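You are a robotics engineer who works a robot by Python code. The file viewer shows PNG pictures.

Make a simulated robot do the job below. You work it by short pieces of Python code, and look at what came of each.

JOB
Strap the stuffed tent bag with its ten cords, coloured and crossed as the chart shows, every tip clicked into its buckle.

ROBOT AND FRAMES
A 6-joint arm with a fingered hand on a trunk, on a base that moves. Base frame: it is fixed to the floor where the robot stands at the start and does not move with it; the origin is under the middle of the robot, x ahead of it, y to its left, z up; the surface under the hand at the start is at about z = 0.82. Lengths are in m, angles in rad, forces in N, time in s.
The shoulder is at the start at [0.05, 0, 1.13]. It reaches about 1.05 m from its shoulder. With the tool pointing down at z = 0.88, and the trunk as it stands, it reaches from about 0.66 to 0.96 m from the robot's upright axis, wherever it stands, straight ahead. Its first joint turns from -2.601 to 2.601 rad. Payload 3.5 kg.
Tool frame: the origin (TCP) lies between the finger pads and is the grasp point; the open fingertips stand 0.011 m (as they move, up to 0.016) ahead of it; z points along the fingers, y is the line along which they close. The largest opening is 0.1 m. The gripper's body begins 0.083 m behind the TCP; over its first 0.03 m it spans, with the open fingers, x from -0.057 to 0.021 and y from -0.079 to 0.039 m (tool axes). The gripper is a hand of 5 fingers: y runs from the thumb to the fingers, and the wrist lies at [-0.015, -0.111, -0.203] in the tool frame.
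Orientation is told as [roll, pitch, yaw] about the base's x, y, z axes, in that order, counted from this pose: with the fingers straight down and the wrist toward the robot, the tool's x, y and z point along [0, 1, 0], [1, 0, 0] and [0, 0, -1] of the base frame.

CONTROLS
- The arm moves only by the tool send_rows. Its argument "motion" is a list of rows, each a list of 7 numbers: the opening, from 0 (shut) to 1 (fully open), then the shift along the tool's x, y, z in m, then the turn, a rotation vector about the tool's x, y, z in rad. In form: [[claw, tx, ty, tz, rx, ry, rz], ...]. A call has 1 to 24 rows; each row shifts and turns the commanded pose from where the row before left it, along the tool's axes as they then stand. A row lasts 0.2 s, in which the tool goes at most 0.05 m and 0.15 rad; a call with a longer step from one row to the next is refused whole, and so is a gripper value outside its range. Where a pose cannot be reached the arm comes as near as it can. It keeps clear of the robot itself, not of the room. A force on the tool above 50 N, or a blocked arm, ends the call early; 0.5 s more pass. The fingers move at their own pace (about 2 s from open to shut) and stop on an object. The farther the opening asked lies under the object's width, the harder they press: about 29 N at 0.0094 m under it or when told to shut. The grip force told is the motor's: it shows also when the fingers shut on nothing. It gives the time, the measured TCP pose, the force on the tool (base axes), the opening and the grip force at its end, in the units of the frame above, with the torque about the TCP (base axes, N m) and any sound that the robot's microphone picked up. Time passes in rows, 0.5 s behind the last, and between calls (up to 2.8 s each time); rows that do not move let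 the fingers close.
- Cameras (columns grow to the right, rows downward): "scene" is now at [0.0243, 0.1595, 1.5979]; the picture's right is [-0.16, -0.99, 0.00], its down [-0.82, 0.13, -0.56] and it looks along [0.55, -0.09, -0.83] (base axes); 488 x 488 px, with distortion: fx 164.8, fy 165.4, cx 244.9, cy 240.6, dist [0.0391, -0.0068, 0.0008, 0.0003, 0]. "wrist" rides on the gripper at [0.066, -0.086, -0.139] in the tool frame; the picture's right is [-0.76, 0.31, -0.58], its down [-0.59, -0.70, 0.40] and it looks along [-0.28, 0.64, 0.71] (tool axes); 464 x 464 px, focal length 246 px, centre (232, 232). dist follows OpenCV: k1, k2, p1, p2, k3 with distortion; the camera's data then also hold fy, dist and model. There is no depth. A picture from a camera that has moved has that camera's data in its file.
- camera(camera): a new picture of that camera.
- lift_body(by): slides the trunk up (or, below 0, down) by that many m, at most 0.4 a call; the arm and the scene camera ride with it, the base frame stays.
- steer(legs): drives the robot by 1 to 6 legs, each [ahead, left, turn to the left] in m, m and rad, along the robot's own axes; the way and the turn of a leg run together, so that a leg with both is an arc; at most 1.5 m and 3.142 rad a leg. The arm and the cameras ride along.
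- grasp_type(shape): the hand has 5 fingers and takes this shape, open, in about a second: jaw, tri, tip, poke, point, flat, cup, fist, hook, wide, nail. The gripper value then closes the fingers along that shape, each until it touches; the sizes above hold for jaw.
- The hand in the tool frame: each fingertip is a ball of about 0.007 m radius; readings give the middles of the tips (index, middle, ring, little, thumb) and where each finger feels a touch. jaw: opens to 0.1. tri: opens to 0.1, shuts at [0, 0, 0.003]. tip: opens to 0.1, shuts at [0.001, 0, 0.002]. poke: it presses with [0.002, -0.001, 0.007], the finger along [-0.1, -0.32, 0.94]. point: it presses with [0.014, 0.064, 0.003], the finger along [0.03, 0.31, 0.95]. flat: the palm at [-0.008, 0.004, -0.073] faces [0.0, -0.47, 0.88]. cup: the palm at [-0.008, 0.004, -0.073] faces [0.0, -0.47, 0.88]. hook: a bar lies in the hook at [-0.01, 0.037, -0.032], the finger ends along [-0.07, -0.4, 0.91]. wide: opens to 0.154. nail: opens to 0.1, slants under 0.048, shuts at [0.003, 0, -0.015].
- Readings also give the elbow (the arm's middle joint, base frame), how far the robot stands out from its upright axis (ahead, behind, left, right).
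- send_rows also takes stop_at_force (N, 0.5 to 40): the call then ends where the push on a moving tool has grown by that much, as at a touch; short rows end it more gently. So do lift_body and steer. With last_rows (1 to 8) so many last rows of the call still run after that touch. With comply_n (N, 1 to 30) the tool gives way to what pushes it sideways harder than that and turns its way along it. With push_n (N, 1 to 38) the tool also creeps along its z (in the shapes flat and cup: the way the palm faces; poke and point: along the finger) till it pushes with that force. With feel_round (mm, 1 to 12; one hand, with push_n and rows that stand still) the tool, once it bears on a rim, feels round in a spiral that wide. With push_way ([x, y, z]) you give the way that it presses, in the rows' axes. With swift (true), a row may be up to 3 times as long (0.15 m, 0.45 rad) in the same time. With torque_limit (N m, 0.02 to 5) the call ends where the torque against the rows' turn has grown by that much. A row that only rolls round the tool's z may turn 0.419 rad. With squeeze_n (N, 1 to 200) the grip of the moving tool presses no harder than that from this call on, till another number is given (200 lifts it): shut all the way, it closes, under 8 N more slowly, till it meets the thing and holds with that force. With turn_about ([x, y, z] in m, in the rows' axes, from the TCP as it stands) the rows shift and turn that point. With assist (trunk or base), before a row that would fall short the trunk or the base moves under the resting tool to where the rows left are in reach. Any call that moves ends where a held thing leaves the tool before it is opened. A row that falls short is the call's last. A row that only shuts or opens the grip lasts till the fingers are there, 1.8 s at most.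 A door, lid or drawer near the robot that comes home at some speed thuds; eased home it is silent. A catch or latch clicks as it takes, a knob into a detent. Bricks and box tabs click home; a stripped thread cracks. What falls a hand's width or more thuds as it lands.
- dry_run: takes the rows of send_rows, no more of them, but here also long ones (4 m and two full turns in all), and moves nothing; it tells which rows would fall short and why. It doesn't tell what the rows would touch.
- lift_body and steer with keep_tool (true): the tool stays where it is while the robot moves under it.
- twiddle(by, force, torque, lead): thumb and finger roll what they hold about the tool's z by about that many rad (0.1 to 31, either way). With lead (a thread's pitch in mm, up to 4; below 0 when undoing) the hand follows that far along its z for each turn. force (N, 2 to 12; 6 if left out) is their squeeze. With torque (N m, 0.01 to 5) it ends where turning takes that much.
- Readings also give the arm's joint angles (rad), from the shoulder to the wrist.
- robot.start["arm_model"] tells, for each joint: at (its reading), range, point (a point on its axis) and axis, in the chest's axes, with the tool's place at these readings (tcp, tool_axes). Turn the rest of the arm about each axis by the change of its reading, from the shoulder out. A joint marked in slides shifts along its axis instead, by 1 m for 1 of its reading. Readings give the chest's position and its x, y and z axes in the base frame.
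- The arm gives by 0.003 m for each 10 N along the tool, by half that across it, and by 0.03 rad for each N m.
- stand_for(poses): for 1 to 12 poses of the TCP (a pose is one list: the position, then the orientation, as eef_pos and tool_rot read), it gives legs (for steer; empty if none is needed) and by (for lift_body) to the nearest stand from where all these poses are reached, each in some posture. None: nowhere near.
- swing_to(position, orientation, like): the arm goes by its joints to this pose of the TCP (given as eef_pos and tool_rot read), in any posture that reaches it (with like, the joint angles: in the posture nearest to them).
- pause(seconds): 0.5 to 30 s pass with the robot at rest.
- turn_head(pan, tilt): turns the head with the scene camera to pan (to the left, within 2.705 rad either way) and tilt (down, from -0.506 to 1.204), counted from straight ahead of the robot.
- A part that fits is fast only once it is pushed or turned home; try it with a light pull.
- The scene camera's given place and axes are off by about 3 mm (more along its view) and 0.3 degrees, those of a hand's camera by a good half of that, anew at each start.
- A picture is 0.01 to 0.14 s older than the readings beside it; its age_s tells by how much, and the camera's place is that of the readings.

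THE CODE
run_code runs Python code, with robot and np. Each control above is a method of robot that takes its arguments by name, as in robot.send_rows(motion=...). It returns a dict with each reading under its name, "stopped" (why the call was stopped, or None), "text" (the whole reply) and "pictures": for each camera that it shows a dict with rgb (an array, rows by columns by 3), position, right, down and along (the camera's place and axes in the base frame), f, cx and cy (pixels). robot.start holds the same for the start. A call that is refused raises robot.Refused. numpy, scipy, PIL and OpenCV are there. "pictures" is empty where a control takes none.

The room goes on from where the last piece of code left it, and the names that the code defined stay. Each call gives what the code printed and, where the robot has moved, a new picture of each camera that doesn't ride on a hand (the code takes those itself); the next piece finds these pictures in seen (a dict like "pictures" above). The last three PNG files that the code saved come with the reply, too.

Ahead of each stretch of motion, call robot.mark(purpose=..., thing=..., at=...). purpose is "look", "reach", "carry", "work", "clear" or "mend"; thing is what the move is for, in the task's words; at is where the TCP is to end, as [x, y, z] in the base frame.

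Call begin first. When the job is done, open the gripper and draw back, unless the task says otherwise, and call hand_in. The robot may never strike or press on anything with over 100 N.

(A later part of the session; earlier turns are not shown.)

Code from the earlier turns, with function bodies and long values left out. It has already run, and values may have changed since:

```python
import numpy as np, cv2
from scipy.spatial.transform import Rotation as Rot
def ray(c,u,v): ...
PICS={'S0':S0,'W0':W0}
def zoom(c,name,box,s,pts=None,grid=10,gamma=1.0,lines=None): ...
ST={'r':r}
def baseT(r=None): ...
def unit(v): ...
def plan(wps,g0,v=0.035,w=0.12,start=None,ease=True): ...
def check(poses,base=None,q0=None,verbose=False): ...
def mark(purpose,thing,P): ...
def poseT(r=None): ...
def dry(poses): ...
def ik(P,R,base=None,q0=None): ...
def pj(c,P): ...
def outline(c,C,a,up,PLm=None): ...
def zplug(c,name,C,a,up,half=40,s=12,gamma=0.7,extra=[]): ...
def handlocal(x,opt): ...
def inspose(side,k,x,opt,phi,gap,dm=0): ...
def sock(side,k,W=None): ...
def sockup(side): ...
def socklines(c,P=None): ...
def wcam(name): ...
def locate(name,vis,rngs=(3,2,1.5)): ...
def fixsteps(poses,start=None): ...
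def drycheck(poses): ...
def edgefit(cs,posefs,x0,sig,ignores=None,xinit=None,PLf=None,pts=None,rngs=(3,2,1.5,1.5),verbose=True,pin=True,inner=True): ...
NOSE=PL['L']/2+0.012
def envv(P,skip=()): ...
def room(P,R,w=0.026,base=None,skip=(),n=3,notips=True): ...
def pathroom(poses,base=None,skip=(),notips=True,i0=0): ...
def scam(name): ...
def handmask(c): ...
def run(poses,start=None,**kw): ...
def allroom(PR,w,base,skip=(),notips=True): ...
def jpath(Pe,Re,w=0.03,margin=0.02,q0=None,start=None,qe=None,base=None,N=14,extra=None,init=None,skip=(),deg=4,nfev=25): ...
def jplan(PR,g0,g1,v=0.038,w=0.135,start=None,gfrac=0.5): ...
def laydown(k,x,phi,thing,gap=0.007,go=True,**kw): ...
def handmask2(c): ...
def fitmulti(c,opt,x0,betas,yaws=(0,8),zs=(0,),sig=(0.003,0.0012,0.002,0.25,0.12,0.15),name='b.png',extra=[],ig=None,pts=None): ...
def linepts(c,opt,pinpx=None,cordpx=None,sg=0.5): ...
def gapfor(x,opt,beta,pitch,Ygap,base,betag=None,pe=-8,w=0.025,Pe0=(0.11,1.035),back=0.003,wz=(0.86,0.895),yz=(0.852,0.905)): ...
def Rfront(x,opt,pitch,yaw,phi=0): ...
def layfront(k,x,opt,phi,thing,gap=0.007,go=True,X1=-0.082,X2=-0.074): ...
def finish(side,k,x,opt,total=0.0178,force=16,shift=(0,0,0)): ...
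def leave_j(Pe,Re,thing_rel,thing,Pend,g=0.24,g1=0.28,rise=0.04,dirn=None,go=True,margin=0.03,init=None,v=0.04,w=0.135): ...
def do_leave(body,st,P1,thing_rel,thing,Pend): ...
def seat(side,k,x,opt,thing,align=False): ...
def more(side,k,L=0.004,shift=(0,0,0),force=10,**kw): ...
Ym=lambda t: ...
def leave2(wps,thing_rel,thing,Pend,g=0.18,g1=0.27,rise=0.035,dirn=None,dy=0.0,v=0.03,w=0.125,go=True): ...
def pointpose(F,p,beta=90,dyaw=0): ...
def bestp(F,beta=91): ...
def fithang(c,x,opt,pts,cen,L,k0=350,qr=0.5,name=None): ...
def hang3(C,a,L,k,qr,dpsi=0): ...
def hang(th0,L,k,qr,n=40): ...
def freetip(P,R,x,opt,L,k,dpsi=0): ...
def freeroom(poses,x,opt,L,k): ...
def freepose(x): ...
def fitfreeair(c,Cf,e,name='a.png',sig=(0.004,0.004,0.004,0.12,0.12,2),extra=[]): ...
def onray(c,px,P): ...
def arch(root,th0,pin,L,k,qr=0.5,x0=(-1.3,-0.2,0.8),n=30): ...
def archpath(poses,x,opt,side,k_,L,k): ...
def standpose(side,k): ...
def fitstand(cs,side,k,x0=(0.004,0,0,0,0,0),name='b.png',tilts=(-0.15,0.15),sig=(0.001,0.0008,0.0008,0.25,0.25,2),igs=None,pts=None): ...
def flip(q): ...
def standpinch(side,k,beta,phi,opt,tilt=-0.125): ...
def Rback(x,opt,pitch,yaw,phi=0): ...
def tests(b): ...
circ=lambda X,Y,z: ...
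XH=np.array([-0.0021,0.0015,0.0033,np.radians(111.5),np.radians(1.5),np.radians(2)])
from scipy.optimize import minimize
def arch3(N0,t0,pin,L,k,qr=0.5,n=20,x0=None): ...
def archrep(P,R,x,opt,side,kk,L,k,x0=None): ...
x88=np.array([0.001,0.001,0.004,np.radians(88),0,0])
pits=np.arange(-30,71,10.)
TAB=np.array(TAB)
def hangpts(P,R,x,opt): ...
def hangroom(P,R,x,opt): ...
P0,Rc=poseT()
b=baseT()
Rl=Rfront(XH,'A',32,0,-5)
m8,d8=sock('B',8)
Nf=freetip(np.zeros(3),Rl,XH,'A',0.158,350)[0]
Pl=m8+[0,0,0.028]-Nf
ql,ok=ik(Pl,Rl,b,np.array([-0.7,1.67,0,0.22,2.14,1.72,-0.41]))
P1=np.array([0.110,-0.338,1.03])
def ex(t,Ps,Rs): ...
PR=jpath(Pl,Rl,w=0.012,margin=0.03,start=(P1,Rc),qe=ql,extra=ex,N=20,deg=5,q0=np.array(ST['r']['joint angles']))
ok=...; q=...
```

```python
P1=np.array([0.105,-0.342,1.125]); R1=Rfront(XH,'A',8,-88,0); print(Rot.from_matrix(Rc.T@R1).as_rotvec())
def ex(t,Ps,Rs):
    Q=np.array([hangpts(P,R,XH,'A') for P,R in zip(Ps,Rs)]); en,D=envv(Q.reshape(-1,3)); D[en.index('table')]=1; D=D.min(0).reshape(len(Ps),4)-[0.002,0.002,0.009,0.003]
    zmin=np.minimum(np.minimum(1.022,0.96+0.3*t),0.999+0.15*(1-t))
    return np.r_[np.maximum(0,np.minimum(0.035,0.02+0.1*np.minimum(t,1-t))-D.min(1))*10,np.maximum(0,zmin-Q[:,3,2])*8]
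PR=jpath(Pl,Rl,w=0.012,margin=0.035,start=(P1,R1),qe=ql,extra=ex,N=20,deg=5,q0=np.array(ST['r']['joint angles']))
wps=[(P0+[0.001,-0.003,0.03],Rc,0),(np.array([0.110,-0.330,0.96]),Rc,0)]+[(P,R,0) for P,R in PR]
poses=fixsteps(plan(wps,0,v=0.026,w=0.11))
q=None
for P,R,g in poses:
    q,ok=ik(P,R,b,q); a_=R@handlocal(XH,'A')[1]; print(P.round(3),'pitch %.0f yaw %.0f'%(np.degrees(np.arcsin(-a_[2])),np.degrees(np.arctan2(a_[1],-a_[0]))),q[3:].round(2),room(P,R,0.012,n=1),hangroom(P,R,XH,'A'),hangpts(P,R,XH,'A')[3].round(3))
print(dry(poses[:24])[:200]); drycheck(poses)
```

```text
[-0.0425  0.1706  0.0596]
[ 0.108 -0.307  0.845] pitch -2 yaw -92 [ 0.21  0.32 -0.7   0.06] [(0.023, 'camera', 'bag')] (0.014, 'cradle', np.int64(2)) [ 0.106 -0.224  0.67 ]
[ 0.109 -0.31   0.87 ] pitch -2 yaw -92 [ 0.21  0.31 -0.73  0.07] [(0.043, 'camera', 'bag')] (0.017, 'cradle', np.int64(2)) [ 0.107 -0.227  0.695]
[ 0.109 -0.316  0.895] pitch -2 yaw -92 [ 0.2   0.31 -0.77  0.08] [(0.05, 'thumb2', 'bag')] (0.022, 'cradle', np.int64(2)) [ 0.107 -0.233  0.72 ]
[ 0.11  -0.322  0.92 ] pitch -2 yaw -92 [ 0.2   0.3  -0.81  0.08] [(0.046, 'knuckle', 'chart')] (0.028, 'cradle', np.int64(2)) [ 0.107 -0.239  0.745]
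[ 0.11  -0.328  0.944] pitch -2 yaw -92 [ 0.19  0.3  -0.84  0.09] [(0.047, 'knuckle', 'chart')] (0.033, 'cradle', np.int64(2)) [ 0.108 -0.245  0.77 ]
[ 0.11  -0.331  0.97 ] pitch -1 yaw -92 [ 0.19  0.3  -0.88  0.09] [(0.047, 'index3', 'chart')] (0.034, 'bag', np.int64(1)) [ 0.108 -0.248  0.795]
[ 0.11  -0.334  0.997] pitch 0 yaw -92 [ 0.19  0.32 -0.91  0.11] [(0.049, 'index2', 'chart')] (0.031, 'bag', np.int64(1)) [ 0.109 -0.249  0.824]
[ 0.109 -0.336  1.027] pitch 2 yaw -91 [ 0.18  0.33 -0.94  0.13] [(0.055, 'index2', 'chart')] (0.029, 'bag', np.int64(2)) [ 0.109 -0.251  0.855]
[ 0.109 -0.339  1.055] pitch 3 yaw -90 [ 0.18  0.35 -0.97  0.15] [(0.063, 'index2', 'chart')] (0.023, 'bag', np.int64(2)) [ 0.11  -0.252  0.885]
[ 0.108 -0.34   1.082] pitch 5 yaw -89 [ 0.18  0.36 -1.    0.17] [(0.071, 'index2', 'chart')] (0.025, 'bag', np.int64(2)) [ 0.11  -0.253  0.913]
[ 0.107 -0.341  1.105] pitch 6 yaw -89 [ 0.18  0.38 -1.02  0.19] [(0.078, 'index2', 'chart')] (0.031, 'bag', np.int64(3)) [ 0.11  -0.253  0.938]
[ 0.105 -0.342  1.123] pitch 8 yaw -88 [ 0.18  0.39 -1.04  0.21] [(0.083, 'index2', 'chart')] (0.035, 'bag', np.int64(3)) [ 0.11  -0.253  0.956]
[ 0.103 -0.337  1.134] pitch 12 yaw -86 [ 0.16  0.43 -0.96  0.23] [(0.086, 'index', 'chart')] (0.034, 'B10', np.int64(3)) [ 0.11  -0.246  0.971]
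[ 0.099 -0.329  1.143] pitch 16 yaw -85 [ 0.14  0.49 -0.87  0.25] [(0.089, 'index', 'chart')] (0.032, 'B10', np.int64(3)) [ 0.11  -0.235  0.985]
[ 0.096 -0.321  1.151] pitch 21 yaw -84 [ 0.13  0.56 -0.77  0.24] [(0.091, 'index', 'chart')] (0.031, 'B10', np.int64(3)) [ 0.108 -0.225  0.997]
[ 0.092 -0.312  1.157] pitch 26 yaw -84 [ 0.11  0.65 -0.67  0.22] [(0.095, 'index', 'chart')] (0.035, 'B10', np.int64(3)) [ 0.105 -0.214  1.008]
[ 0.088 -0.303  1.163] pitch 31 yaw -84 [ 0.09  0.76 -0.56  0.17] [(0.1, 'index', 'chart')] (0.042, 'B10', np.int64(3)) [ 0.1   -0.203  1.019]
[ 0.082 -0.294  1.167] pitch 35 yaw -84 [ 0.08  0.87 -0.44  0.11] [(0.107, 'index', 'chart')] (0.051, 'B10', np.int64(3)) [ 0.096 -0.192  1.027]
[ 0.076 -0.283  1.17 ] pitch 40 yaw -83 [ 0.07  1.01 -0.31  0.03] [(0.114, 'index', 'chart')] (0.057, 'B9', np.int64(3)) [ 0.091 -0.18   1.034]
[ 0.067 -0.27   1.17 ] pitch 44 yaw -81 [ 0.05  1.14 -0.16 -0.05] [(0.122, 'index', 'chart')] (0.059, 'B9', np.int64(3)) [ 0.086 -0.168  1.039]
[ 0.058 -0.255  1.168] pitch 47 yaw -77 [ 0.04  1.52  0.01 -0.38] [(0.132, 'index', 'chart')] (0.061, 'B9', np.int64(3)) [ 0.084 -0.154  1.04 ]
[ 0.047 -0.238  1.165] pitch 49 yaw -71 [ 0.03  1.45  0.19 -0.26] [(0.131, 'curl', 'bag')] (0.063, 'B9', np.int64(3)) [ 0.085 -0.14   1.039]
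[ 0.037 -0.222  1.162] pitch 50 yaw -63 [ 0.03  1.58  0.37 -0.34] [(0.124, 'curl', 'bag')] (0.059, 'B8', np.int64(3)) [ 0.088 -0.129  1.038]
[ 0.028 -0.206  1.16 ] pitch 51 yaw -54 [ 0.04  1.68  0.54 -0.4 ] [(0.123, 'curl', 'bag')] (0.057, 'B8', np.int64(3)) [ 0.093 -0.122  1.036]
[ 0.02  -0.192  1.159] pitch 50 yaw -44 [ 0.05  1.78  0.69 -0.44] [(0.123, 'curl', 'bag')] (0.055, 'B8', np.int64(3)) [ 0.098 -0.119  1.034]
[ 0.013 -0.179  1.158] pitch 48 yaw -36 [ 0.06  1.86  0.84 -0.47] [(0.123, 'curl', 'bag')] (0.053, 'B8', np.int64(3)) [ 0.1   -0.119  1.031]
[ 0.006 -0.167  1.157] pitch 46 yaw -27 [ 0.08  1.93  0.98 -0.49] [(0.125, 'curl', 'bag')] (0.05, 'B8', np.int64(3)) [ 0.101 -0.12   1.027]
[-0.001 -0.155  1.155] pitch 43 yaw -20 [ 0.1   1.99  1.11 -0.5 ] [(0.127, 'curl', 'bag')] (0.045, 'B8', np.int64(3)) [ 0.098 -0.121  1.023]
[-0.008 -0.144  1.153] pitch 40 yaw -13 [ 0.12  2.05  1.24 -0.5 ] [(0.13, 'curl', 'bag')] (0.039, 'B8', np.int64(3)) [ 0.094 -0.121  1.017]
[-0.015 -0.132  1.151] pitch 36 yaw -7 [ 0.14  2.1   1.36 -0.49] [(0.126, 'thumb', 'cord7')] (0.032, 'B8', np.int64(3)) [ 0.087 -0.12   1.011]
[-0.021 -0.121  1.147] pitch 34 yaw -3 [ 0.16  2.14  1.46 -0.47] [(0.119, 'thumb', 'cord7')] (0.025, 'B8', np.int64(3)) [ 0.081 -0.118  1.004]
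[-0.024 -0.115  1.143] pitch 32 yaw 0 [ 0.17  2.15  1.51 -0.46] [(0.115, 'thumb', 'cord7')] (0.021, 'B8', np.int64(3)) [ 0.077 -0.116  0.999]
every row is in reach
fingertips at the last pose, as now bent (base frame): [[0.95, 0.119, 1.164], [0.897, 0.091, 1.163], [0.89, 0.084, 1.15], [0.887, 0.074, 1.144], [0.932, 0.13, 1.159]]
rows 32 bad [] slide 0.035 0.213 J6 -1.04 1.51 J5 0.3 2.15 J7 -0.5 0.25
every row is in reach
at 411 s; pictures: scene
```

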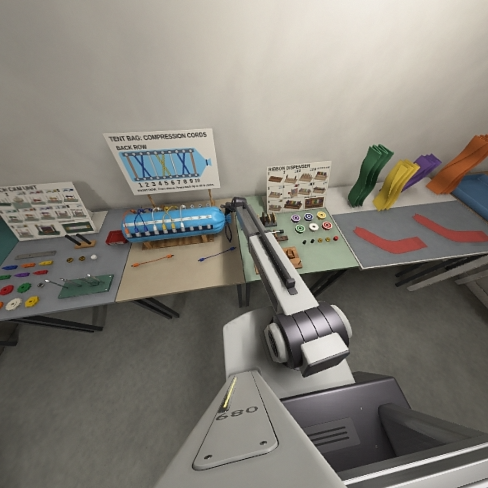

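```python
wps=[(P0+[0.001,-0.003,0.03],Rc,0),(np.array([0.110,-0.330,0.96]),Rc,0),(P1,R1,0)]
poses=fixsteps(plan(wps,0,v=0.027,w=0.11)); pathroom(poses); drycheck(poses)
mark('carry','blue cord',Pl); r=run(poses,stop_at_force=None) if False else run(poses)
c=wcam('d3'); Nf,Cf,e,Q=freetip(*c['tool'],XH,'A',0.158,350); zoom(c,'a.png',(0,0,464,464),2,lines=[pj(c,Q)[0]]+outline(c,Cf,e,unit(np.cross(e,[1,0,0]))))
```

```text
room [((0.024, 'camera', 'bag'), 0), ((0.045, 'knuckle', 'chart'), 3), ((0.046, 'camera', 'bag'), 1)]
rows 12 bad [] slide 0.178 0.213 J6 -1.04 -0.7 J5 0.3 0.39 J7 0.07 0.21
every row is in reach
  >> touch: [[0.0011, 0.0092, 0.0035], -, -, -, [0.0006, -0.0056, 0.0033]]
t 413.4 P [ 0.1052 -0.3423  1.1244] z [-0.01  0.49 -0.87] y [ 1.   -0.05 -0.04] F(T) [-0.3 -1.   1.5] w 0.0089 gf 9.4 q [-0.04, 1.71, 0.0, 0.18, 0.39, -1.04, 0.2]
d3 camTCP [ 0.1045 -0.3423  1.1247] minus reading [-0.0007  0.      0.0003] [-0.0004 -0.0018  0.0001]
at 414 s; pictures: scene, a.png
```

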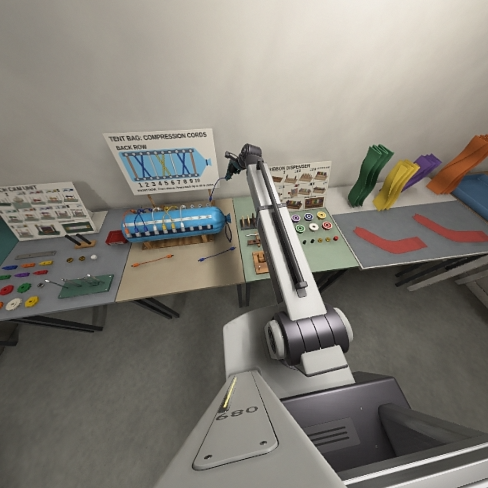

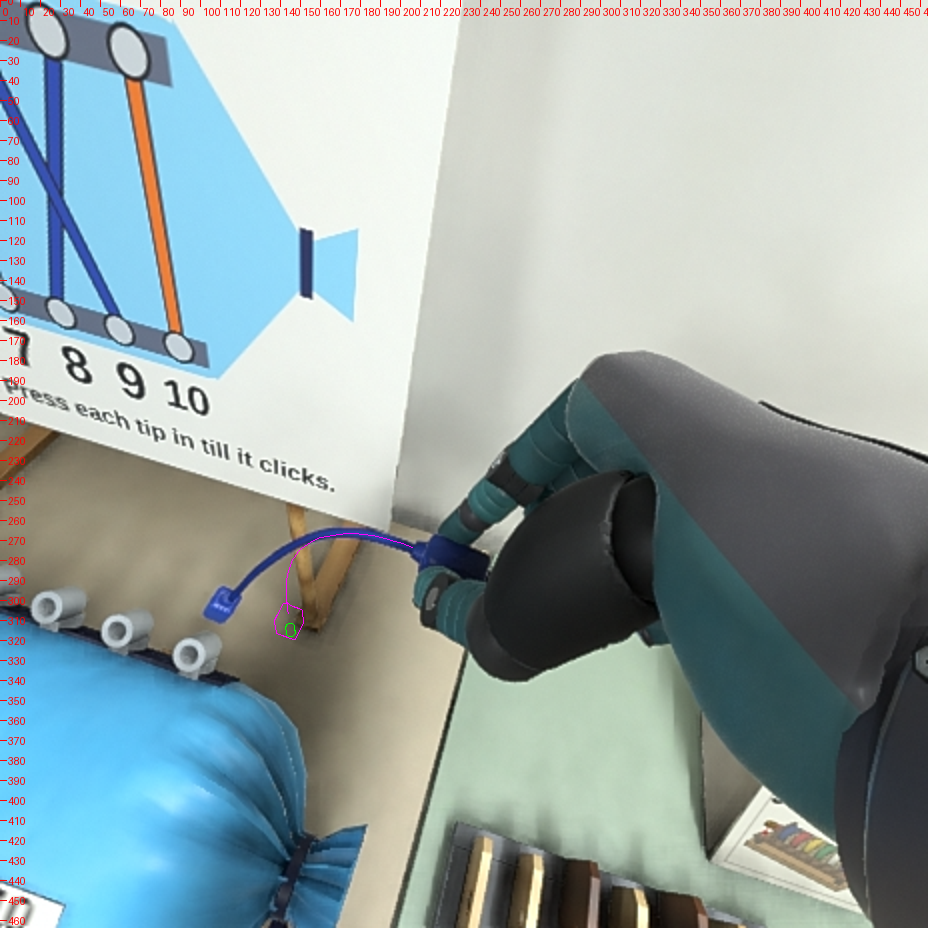

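```python
c=wcam('d4'); zoom(c,'a.png',(80,220,260,340),5,lines=[pj(c,Q)[0]])
print(ST['r']['fingertips'])
XH2=fitmulti(c,'A',XH,(105,111,117),yaws=(-6,0,6),ig=handmask(c)); print(XH2[:3],np.degrees(XH2[3:]))
```

```text
d4 camTCP [ 0.1046 -0.3415  1.125 ] minus reading [-0.0006  0.0008  0.0006] [ 0.0004 -0.0015  0.001 ]
[[0.0005, 0.0129, 0.0032], [-0.0081, -0.0149, -0.0489], [-0.023, -0.0208, -0.0548], [-0.0314, -0.0168, -0.063], [-0.0001, -0.0105, 0.003]]
   -9.9 [-0.0031  0.0016  0.0037] [112.3   1.7   0.8] nose [-0.0249  0.0023 -0.0052]
   -9.9 [-0.0031  0.0016  0.0037] [112.3   1.7   0.8] nose [-0.0249  0.0023 -0.0052]
   -9.9 [-0.0031  0.0016  0.0037] [112.3   1.7   0.8] nose [-0.0249  0.0023 -0.0052]
   -9.9 [-0.0031  0.0016  0.0037] [112.1   1.8   0.9] nose [-0.0249  0.0024 -0.0051]
efit [-0.0031  0.0016  0.0037  1.9599  0.0306  0.0212] +- [0.0006 0.0008 0.0011 0.0855 0.0523 0.1404] cost 1.7 n 28
[-0.0031  0.0016  0.0037] [112.2962   1.7551   1.2129]
at 416 s; pictures: a.png, b.png
```

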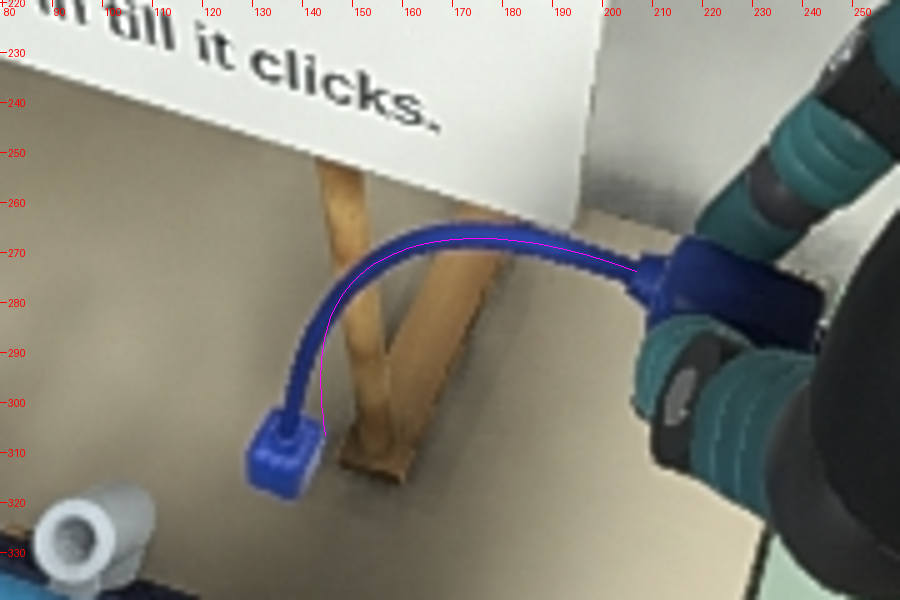

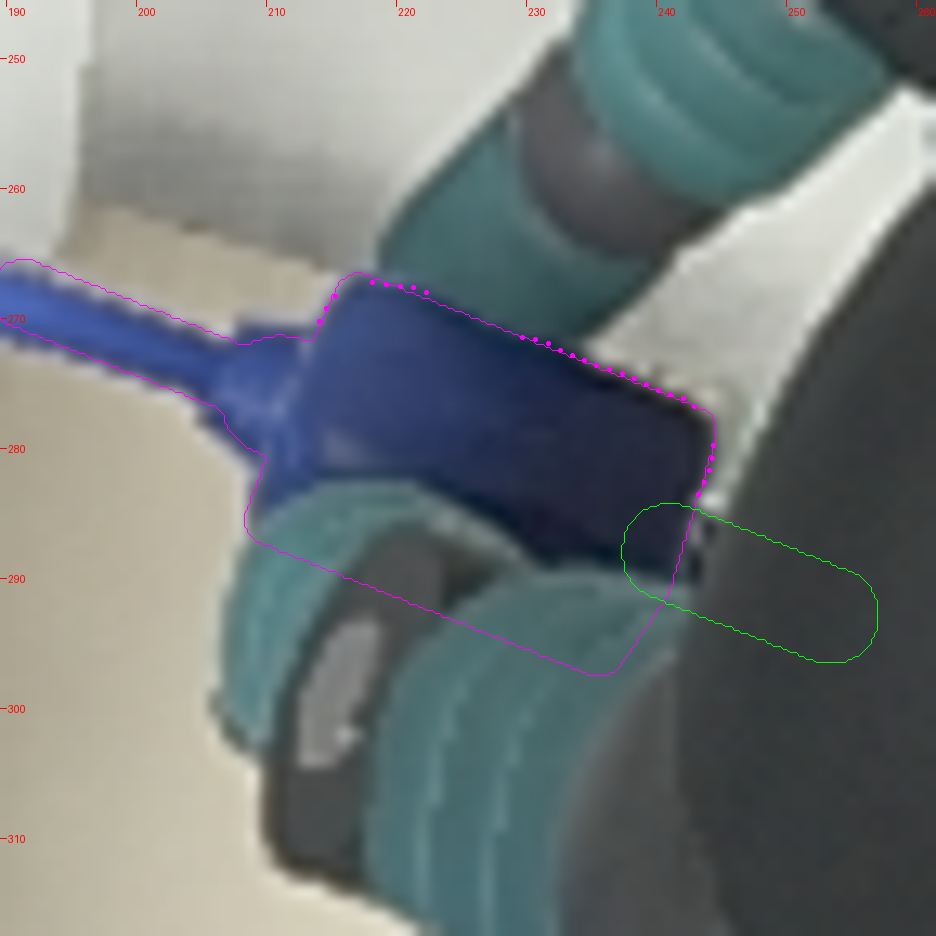

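```python
XH=XH2.copy()
c=wcam('d5'); zoom(c,'a.png',(110,240,230,330),8,lines=[pj(c,Q)[0]])
P0,Rc=poseT(); Rl=Rfront(XH,'A',32,0,-5); Nf=freetip(np.zeros(3),Rl,XH,'A',0.158,320)[0]; Pl=m8+[0,0,0.03]-Nf
PR=jpath(Pl,Rl,w=0.012,margin=0.035,qe=ql,extra=ex,N=20,deg=5,q0=np.array(ST['r']['joint angles']))
poses=jplan(PR,0,0,v=0.02,w=0.10); print(len(poses)); pathroom(poses); print([hangroom(P,R,XH,'A')[0] for P,R,g in poses])
Pi,Ri=inspose('F',8,XH,'A',-5,-0.0135)
print(dry(poses[:23]+[(Pi,Ri,0)])[:300])
```

```text
d5 camTCP [ 0.1046 -0.3415  1.125 ] minus reading [-0.0006  0.0008  0.0006] [ 0.0004 -0.0015  0.001 ]
22
room [((0.085, 'index', 'chart'), 0), ((0.086, 'index', 'chart'), 1), ((0.088, 'index', 'chart'), 2)]
[0.035, 0.032, 0.03, 0.031, 0.036, 0.044, 0.053, 0.057, 0.06, 0.063, 0.065, 0.062, 0.061, 0.059, 0.056, 0.053, 0.048, 0.042, 0.036, 0.029, 0.024, 0.022]
every row is in reach
fingertips at the last pose, as now bent (base frame): [[0.82, 0.167, 0.984], [0.761, 0.173, 0.989], [0.75, 0.176, 0.976], [0.742, 0.17, 0.968], [0.811, 0.189, 0.985]]
at 416 s; pictures: scene, a.png
```

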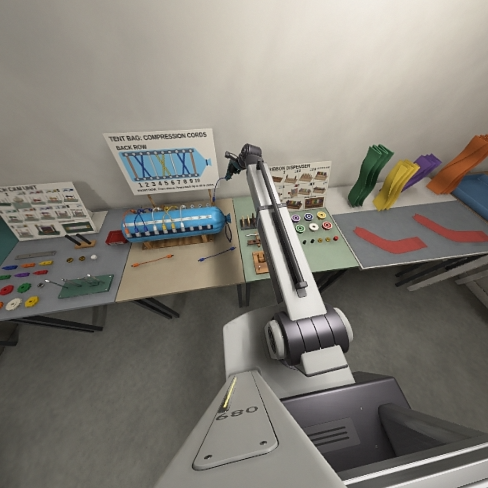

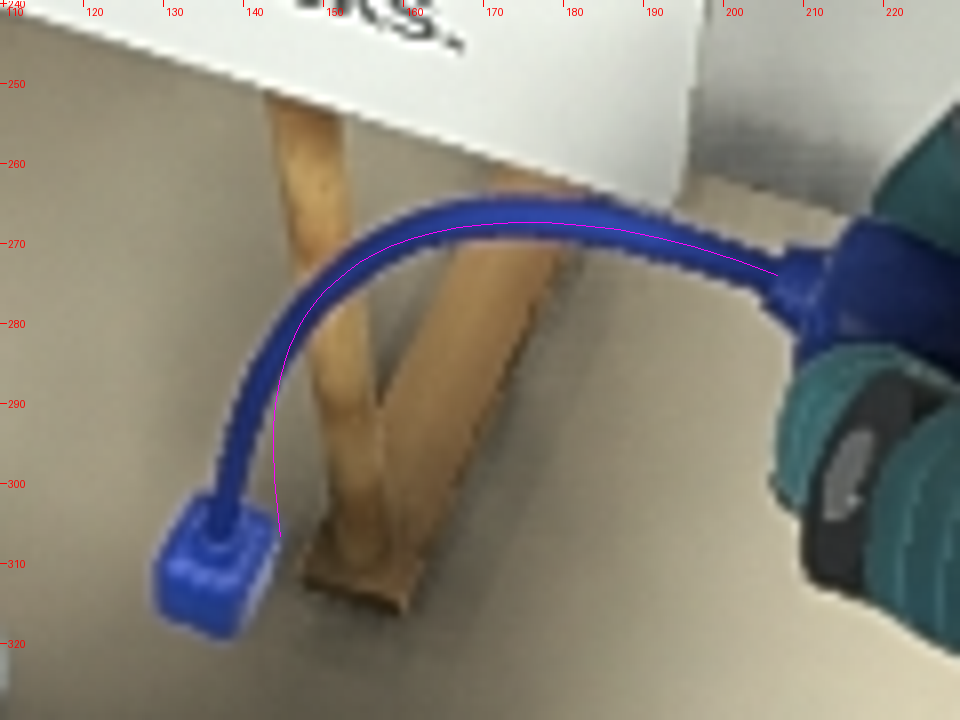

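```python
v_,Cf,e=fithang(c,XH,'A',[(200,271.5),(190,268.3),(175,266.3),(160,268.8),(150,275.5),(143,285),(139,295),(137.7,303)],(136.3,311.5),0.158); kD=v_[0]*100
Nf=freetip(np.zeros(3),Rl,XH,'A',0.158,kD,v_[1])[0]; Pl=m8+[0,0,0.028]-Nf; print(Nf,Pl)
PR=jpath(Pl,Rl,w=0.012,margin=0.035,qe=ql,extra=ex,N=20,deg=5,q0=np.array(ST['r']['joint angles']))
poses=jplan(PR,0,0,v=0.02,w=0.10); print(len(poses)); pathroom(poses); print([o[0] for o in freeroom(poses,XH,'A',0.158,kD)])
print(dry(poses[:23]+[(Pi,Ri,0)])[:100])
```

```text
k 286.7517130779828 dpsi 2.773766384051098 res [ 0.3  0.8  1.2  0.8  0.5  1.4  1.   0.4  1.1 -0.2] free C [ 0.1045 -0.2484  0.9839] rel [-0.0015  0.0941 -0.1363] dir [-0.0037  0.1552 -0.9879]
[ 0.1115  0.0036 -0.1387] [-0.0346 -0.1194  1.1381]
22
room [((0.086, 'index', 'chart'), 0), ((0.088, 'index', 'chart'), 1), ((0.091, 'index', 'chart'), 2)]
[0.03, 0.03, 0.032, 0.037, 0.045, 0.054, 0.063, 0.066, 0.07, 0.072, 0.073, 0.07, 0.067, 0.066, 0.064, 0.062, 0.059, 0.054, 0.047, 0.039, 0.03, 0.024]
every row is in reach
fingertips at the last pose, as now bent (base frame): [[0.82, 0.168, 0.984],
at 416 s; pictures: scene
```

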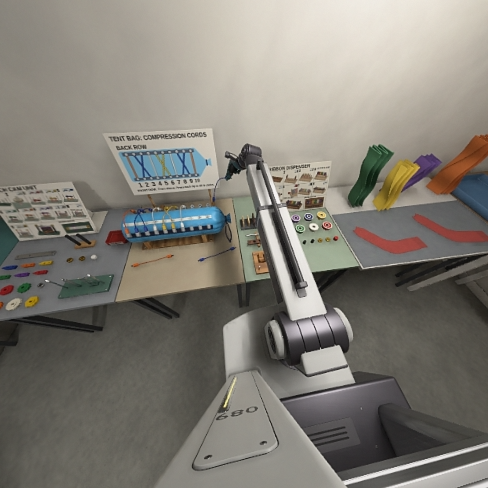

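```python
mark('carry','blue cord',Pl); r=run(poses)
```

```text
>> touch: [[0.0006, 0.009, 0.0037], -, -, -, [0.0011, -0.0048, 0.0032]]
t 421.2 P [-0.0334 -0.1186  1.1395] z [ 0.81  0.09 -0.58] y [ 0.03 -0.99 -0.11] F(T) [0.4 0.5 0.1] w 0.0108 gf 9.1 q [-0.78, 1.65, 0.0, 0.16, 2.14, 1.52, -0.44]
at 421 s; pictures: scene
```

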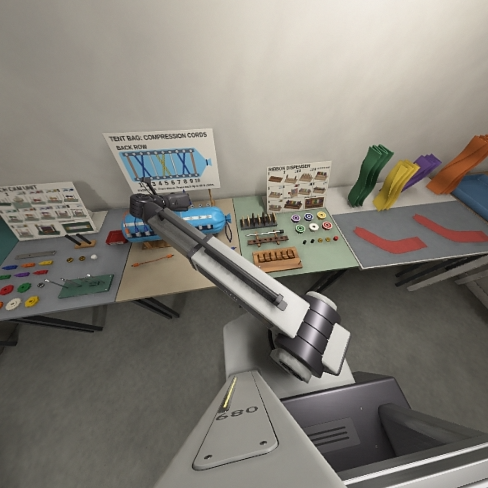

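```python
c=wcam('d6'); c=locate('d6',['B8','B9','B10','F9','F10','F8']); Nf,Cf,e,Q=freetip(*c['tool'],XH,'A',0.158,kD,v_[1]); print(Nf-m8)
zoom(c,'a.png',(0,0,464,464),2,lines=[pj(c,Q)[0]]+socklines(c))
zplug(c,'b.png',Cf,e,unit(np.cross(e,[0,1,0])),half=36,s=12,extra=socklines(c),gamma=0.8)
```

```text
d6 camTCP [-0.0338 -0.1193  1.1386] minus reading [-0.0005 -0.0007 -0.0009] [-0.0001 -0.0008 -0.0007]
locate [ 0.0006  0.0001  0.0001  0.0002 -0.0005  0.0011] n 201 med 0.35
[ 0.0015 -0.0001  0.0287]
at 422 s; pictures: a.png, b.png
```

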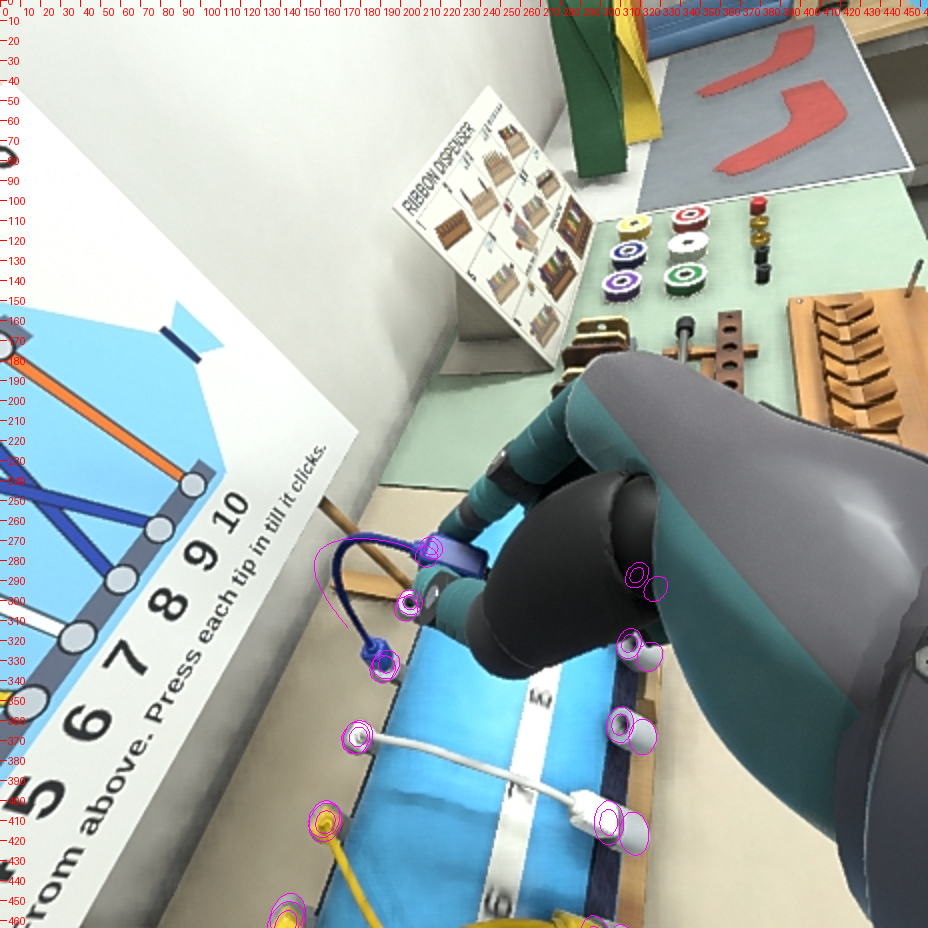

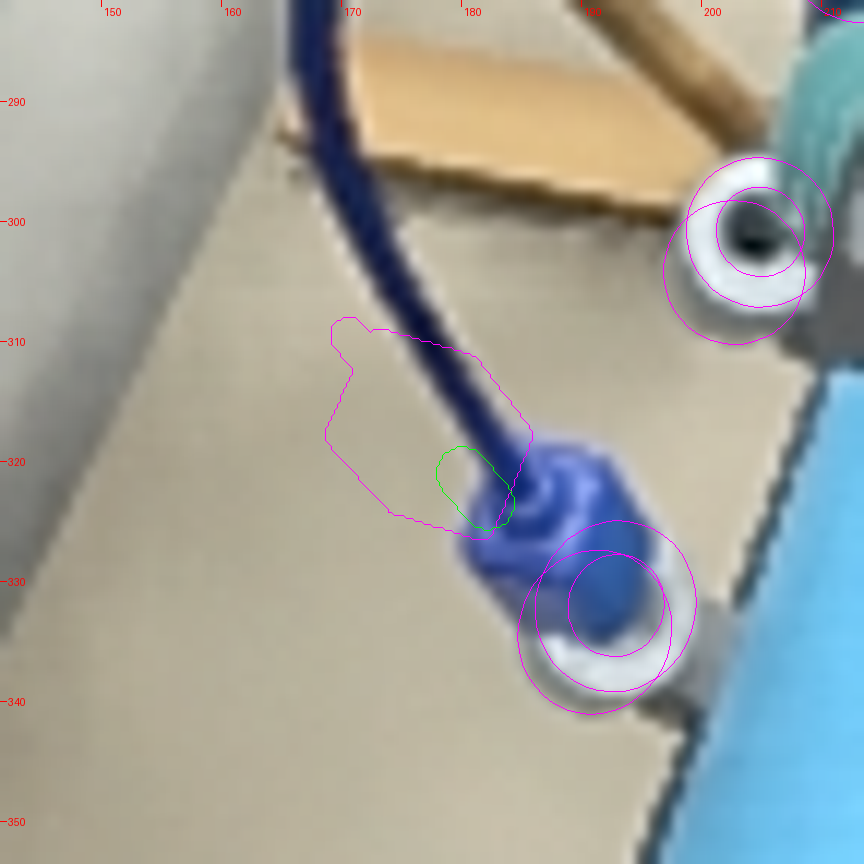

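```python
c=wcam('d7'); c=locate('d7',['B9','F9','F10','F8'])
zoom(c,'b.png',(150,255,230,345),10,lines=socklines(c),gamma=0.8,grid=5)
print(ST['r']['fingertips'])
```

```text
d7 camTCP [-0.0338 -0.1193  1.1386] minus reading [-0.0005 -0.0007 -0.0009] [-0.0001 -0.0008 -0.0007]
locate [ 0.0006  0.0002  0.0003  0.0001 -0.0007  0.0008] n 142 med 0.3
[[0.001, 0.0141, 0.0032], [-0.0081, -0.0149, -0.0489], [-0.023, -0.0208, -0.0548], [-0.0314, -0.0168, -0.063], [0.0016, -0.0096, 0.003]]
at 422 s; pictures: b.png
```

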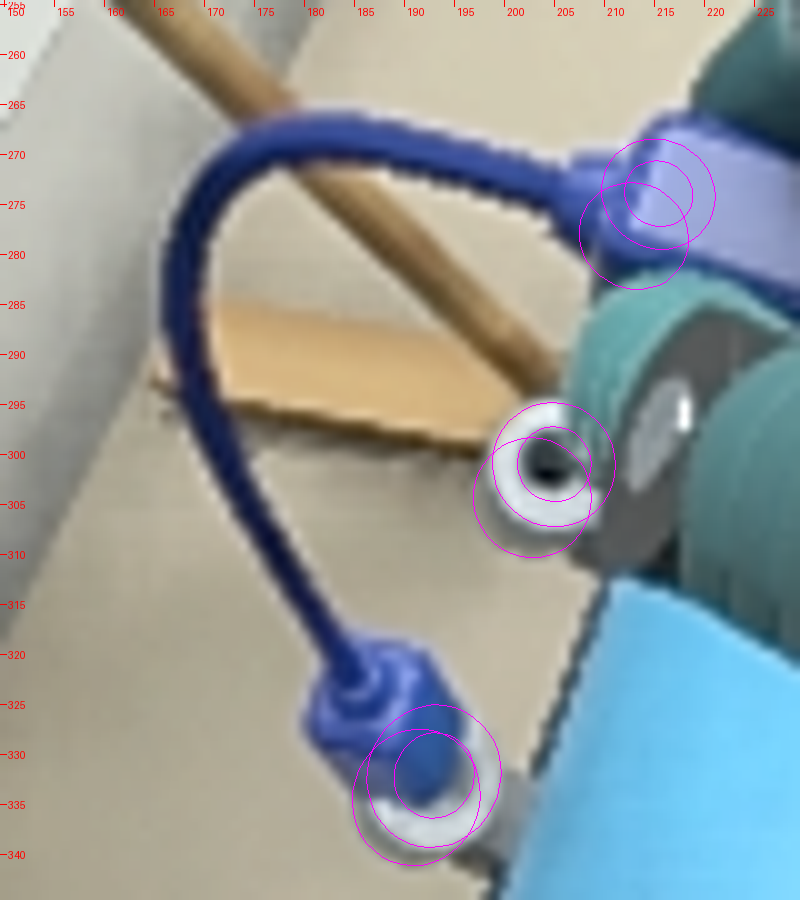

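```python
cp7=[(200,272.2),(190,269.5),(182,268.3),(175,270),(170,275.5),(167.7,283),(168.5,292),(172,302),(178,312.5),(183,320)]
cp5=[(200,271.5),(190,268.3),(175,266.3),(160,268.8),(150,275.5),(143,285),(139,295),(137.7,303)]
for dbeta in (-5,0,5,10,15):
    x=XH.copy(); x[3]+=np.radians(dbeta); print('beta',np.degrees(x[3]).round(1))
    fithang(PICS['d5'],x,'A',cp5,(136.3,311.5),0.158); fithang(c,x,'A',cp7,(187.6,326.5),0.158)
XH3=fitmulti(c,'A',XH,(105,112,120),yaws=(-6,0,6),ig=handmask(c)); print(XH3[:3],np.degrees(XH3[3:]))
```

```text
beta 107.3
k 318.0577574737882 dpsi 3.9158177371884046 res [0.2 0.2 0.5 0.1 1.2 1.9 1.2 0.5 1.4 0.4] free C [ 0.1033 -0.2499  0.9865] rel [-0.0027  0.0926 -0.1337] dir [-0.0057  0.139  -0.9903]
k 422.9826699963048 dpsi 6.8313820882784135 res [ 0.4  0.1  0.6  0.2  1.6  3.1  2.4  1.2  0.2  0.5  2.1 -1. ] free C [ 0.0573 -0.1124  1.0167] rel [ 0.0892  0.0077 -0.1174] dir [ 0.1082  0.0112 -0.9941]
beta 112.3
k 286.7517130779828 dpsi 2.773766384051098 res [ 0.3  0.8  1.2  0.8  0.5  1.4  1.   0.4  1.1 -0.2] free C [ 0.1045 -0.2484  0.9839] rel [-0.0015  0.0941 -0.1363] dir [-0.0037  0.1552 -0.9879]
k 391.37153855434707 dpsi 5.428122591518676 res [ 0.2  0.8  1.3  0.9  0.8  2.5  2.2  1.1  0.2  0.5  1.7 -1.2] free C [ 0.0595 -0.1132  1.0143] rel [ 0.0914  0.007  -0.1198] dir [ 0.1193  0.0108 -0.9928]
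beta 117.3
k 255.80787458245936 dpsi 1.6172153315385216 res [ 0.9  1.5  1.9  1.5  0.3  0.8  0.7  0.4  0.8 -0.9] free C [ 0.1058 -0.2469  0.9814] rel [-0.0002  0.0956 -0.1388] dir [-0.0012  0.1741 -0.9847]
k 359.4635735879217 dpsi 4.087861299659797 res [ 0.7  1.4  2.   1.7  0.   1.8  1.9  1.   0.2  0.5  1.3 -1.4] free C [ 0.0617 -0.1139  1.0118] rel [ 0.0936  0.0063 -0.1222] dir [ 0.1324  0.0103 -0.9911]
beta 122.3
k 225.58487062130564 dpsi 0.4544213148592684 res [ 1.4  2.1  2.7  2.4  1.1  0.2  0.4  0.3  0.5 -1.6] free C [ 0.1071 -0.2454  0.9791] rel [ 0.0011  0.0972 -0.1411] dir [ 0.002   0.1959 -0.9806]
k 327.0950300389949 dpsi 2.7138504484346324 res [ 1.2  2.   2.7  2.5  0.9  1.   1.5  0.8  0.1  0.5  0.9 -1.8] free C [ 0.064  -0.1147  1.0095] rel [ 0.0959  0.0055 -0.1246] dir [ 0.1481  0.0095 -0.9889]
beta 127.3
k 196.4490021654783 dpsi -0.7257274859084706 res [ 2.   2.8  3.4  3.2  2.   0.6  0.   0.2  0.2 -2.3] free C [ 0.1085 -0.2438  0.9768] rel [ 0.0025  0.0987 -0.1434] dir [ 0.006   0.2208 -0.9753]
k 295.2249271093646 dpsi 1.3770946398097392 res [ 1.8  2.7  3.5  3.4  1.8  0.   1.   0.6  0.   0.5  0.4 -2.1] free C [ 0.0663 -0.1156  1.0072] rel [ 0.0983  0.0046 -0.1269] dir [ 0.1662  0.0084 -0.9861]
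   -5.2 [-0.0022  0.0014  0.003 ] [117.1   4.   -0.1] nose [-0.0231  0.003  -0.0077]
   -4.8 [-0.0022  0.0014  0.003 ] [117.    3.9  -0.1] nose [-0.0231  0.003  -0.0077]
   -4.7 [-0.0022  0.0013  0.0031] [113.2   6.3  -4. ] nose [-0.0237  0.0039 -0.006 ]
   -4.7 [-0.0022  0.0013  0.0031] [113.2   6.3  -4. ] nose [-0.0237  0.0039 -0.006 ]
efit [-0.0022  0.0013  0.003   2.044   0.0702 -0.0432] +- [0.0005 0.0007 0.001  0.1181 0.0723 0.0628] cost 6.7 n 30
[-0.0022  0.0013  0.003 ] [117.1151   4.0202  -2.4779]
at 422 s; pictures: b.png
```

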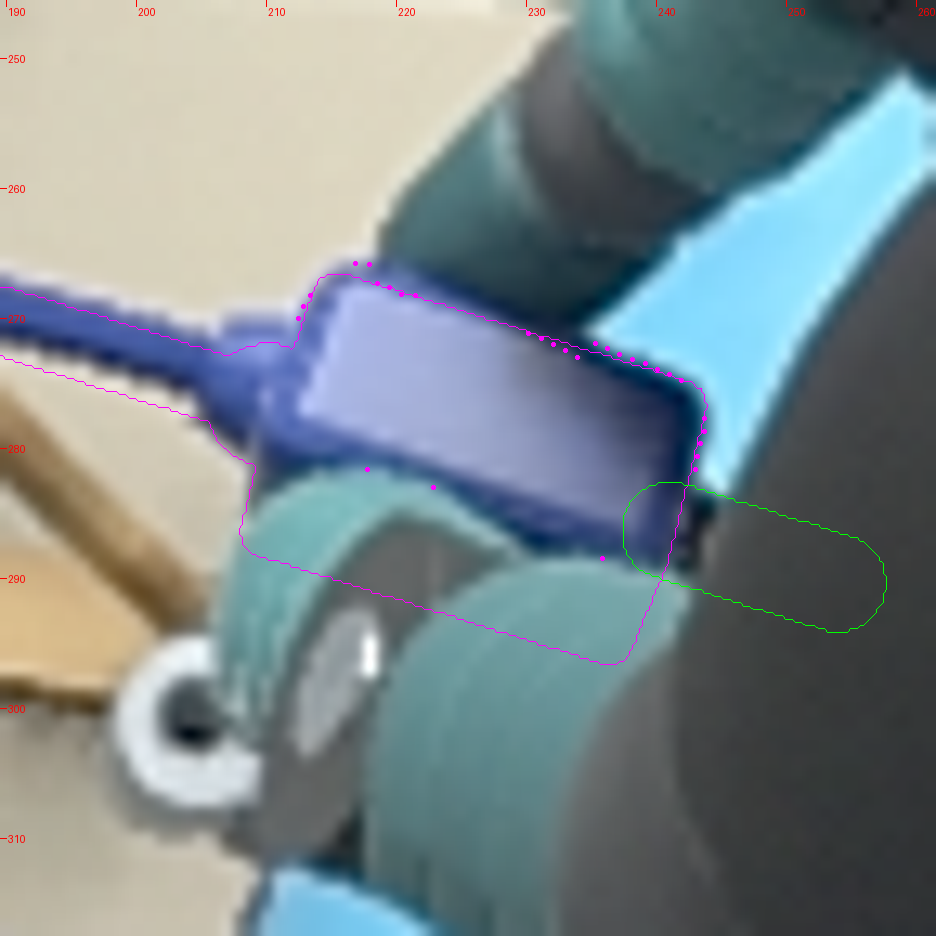

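```python
v_,Cf,e=fithang(c,XH,'A',cp7,(187.6,326.5),0.158)
def freepose(x):
    a=unit(e+[x[3],x[4],0]); up=unit(np.cross(np.cross(a,[1,0,0]),a)); return np.array(x[:3]),a,Rot.from_rotvec(a*x[5]).apply(up)
Cf2=onray(c,(187.6,326.5),Cf); best=[]
for ro in (-0.6,-0.3,0,0.3,0.6):
    x=edgefit(c,freepose,np.r_[Cf2,0,0,ro],[0.003,0.003,0.003,0.06,0.06,1],None,verbose=False); best.append((ST['cost']-0.4*len(ST['E'][0]),x))
best.sort(key=lambda t:t[0]); xf=edgefit(c,freepose,best[0][1],[0.003,0.003,0.003,0.06,0.06,1],None); Cq,aq,uq=freepose(xf); Nq=Cq+aq*NOSE
print(Nq,pj(c,Nq)[0],pj(c,m8)[0]); o,dr=ray(c,*pj(c,Nq)[0][0]); print(dr,(m8-Nq),(m8-Nq)-dr*((m8-Nq)@dr))
zplug(c,'b.png',Cq,aq,uq,half=22,s=20,extra=socklines(c),gamma=0.8)
```

```text
k 391.37153855434707 dpsi 5.428122591518676 res [ 0.2  0.8  1.3  0.9  0.8  2.5  2.2  1.1  0.2  0.5  1.7 -1.2] free C [ 0.0595 -0.1132  1.0143] rel [ 0.0914  0.007  -0.1198] dir [ 0.1193  0.0108 -0.9928]
efit [ 0.0622 -0.112   1.0113  0.0833  0.0573 -0.0323] +- [0.0014 0.0005 0.0022 0.0262 0.0187 0.0522] cost 3.3 n 35
[ 0.0669 -0.1104  0.9883] [[192.3772 333.4658]] [[192.9968 332.0673]]
[ 0.5069 -0.1731 -0.8444] [ 0.01   -0.0054 -0.0169] [-0.0003 -0.0019  0.0002]
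at 422 s; pictures: b.png
```

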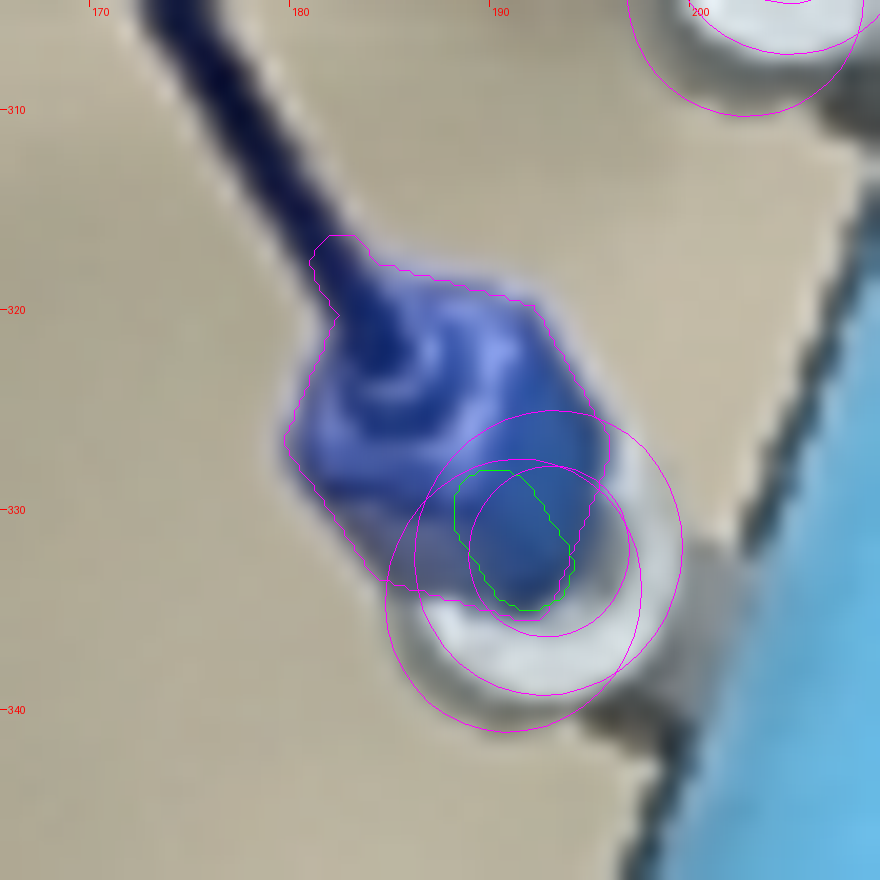

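```python
P0,Rc=poseT(); lat=np.array([-0.0005,-0.0014,0.0]); L_=(m8-Nq)@dr+0.001
wps=[(P0+lat+dr*0.008,Rc,0),(P0+lat+dr*L_,Rc,0),(P0+lat+dr*(L_+0.009)+[0,0,-0.002],Rc,0)]
poses=plan(wps,0,v=0.0036); check(poses); mark('carry','blue cord, free tip onto a funnel',wps[-1][0]); r=run(poses)
```

```text
rows 10 bad [] slide 0.162 0.166 J6 1.48 1.52 J5 2.13 2.13 J7 -0.43 -0.41
  >> touch: [[0.0015, 0.0088, 0.0032], -, -, -, [0.0013, -0.0055, 0.0029]]
t 424.1 P [-0.0168 -0.126   1.1111] z [ 0.81  0.09 -0.58] y [ 0.03 -0.99 -0.11] F(T) [ 0.1  0.3 -0.2] w 0.0108 gf 8.8 q [-0.75, 1.6, 0.0, 0.17, 2.14, 1.48, -0.41]
at 424 s; pictures: scene
```

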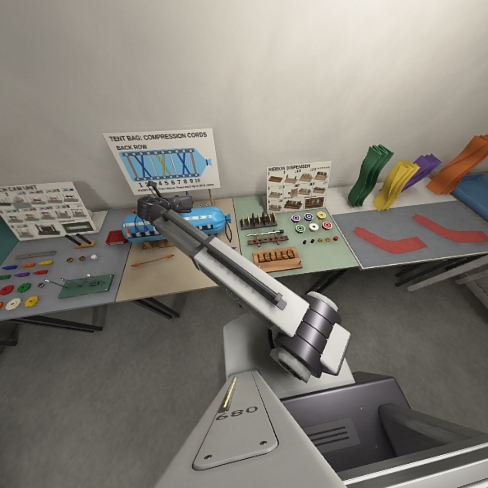

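```python
c=wcam('d8'); c=locate('d8',['B9','F9','F10','F8']); xs=fitstand(c,'B',8,x0=(0.003,0,0,-0.4,0,0),name='b.png')
```

```text
d8 camTCP [-0.0179 -0.1251  1.1094] minus reading [-0.0011  0.001  -0.0017] [-0.0014 -0.0026  0.0005]
locate [ 0.0005 -0.0003  0.0006 -0.0005 -0.0007  0.0009] n 119 med 0.34
   -5.0 [0.0034 0.0001 0.001 ] [-24.3  -2.2] -11.3
   -4.9 [ 0.003  -0.0003 -0.0002] [-21.9  -1. ] 21.9
   -4.6 [ 0.003  -0.0003 -0.0002] [-20.  -2.] -69.1
efit [ 0.0034  0.0001  0.001  -0.4505 -0.0391 -0.1913] +- [0.001  0.0007 0.0005 0.0325 0.0192 0.0597] cost 5.9 n 27
C [ 0.0747 -0.1139  0.9918] a [ 0.1795 -0.0354 -0.9831]
at 424 s; pictures: b.png
```

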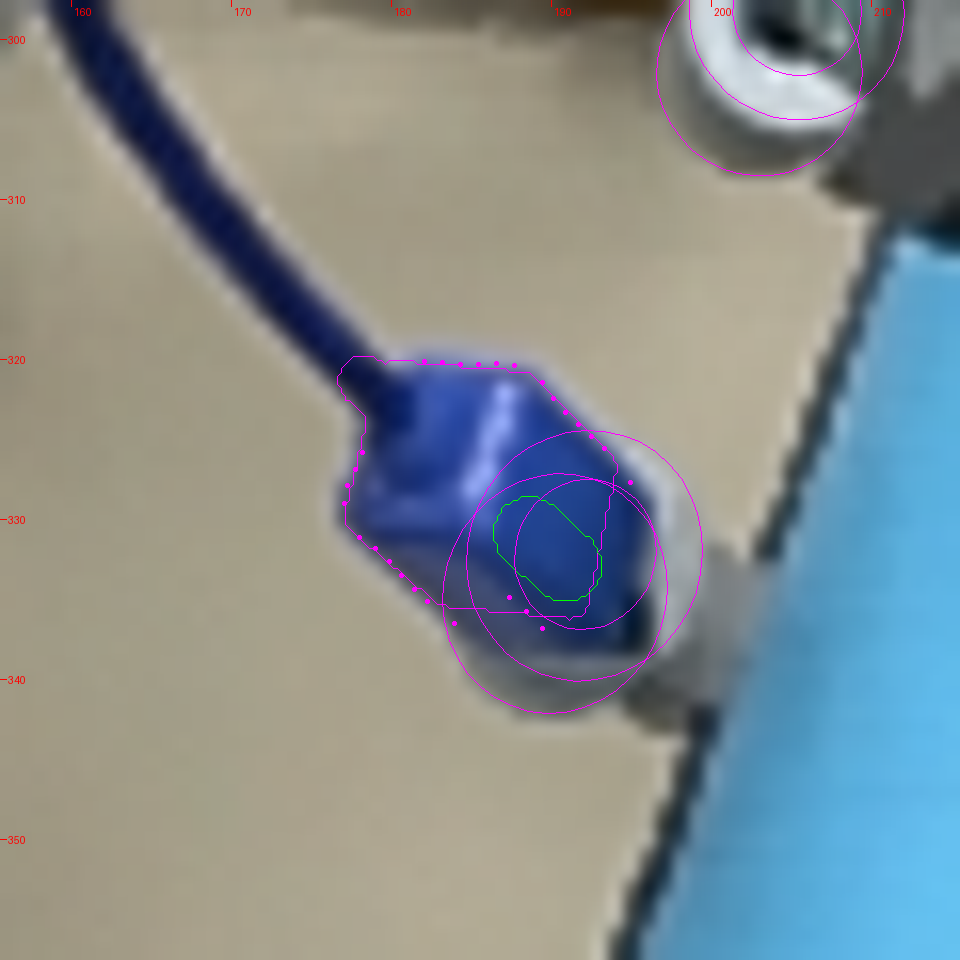

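```python
e=unit([0.0,0,-1.0]); Cf2=onray(c,(186.3,329.5),m8+[0,0,0.02]); best=[]
for ro in (-0.4,0,0.4):
  for tx in (-0.15,0,0.15):
    for dz in (0,):
      x=edgefit(c,freepose,np.r_[Cf2,0,0,0],[0.003,0.003,0.003,0.2,0.2,1],None,xinit=np.r_[Cf2,tx,0,ro],verbose=False,pin=False); best.append((ST['cost']-0.4*len(ST['E'][0]),x))
best.sort(key=lambda t:t[0])
for sc,x in best[:4]: Cq,aq,uq=freepose(x); print(round(sc,1),Cq,aq,'pin rel mouth',Cq+aq*NOSE-m8,np.degrees(x[5]).round())
xf=edgefit(c,freepose,best[0][1],[0.003,0.003,0.003,0.2,0.2,1],None,pin=False); Cq,aq,uq=freepose(xf); Nq=Cq+aq*NOSE
zplug(c,'b.png',Cq,aq,uq,half=22,s=20,extra=socklines(c),gamma=0.7)
zplug(c,'a.png',Cq,aq,uq,half=22,s=20,gamma=0.55) if False else zoom(c,'a.png',(166,308,210,352),20,gamma=0.55)
s=scam('d8s'); zoom(s,'c.png',(165,180,225,230),16,lines=socklines(s))
```

```text
-12.2 [ 0.0743 -0.1135  0.9895] [-0.0362  0.0872 -0.9955] pin rel mouth [-0.0035  0.0044 -0.0053] -6.0
-12.2 [ 0.0743 -0.1135  0.9895] [-0.0363  0.0873 -0.9955] pin rel mouth [-0.0035  0.0044 -0.0053] -6.0
-12.2 [ 0.0743 -0.1135  0.9895] [-0.0363  0.0873 -0.9955] pin rel mouth [-0.0035  0.0044 -0.0053] -6.0
-12.2 [ 0.0743 -0.1135  0.9895] [-0.0364  0.0874 -0.9955] pin rel mouth [-0.0035  0.0044 -0.0053] -6.0
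efit [ 0.0742 -0.1134  0.9896 -0.0379  0.0892 -0.1048] +- [0.0014 0.0005 0.0022 0.0368 0.019  0.0437] cost 4.5 n 42
at 424 s; pictures: b.png, a.png, c.png
```

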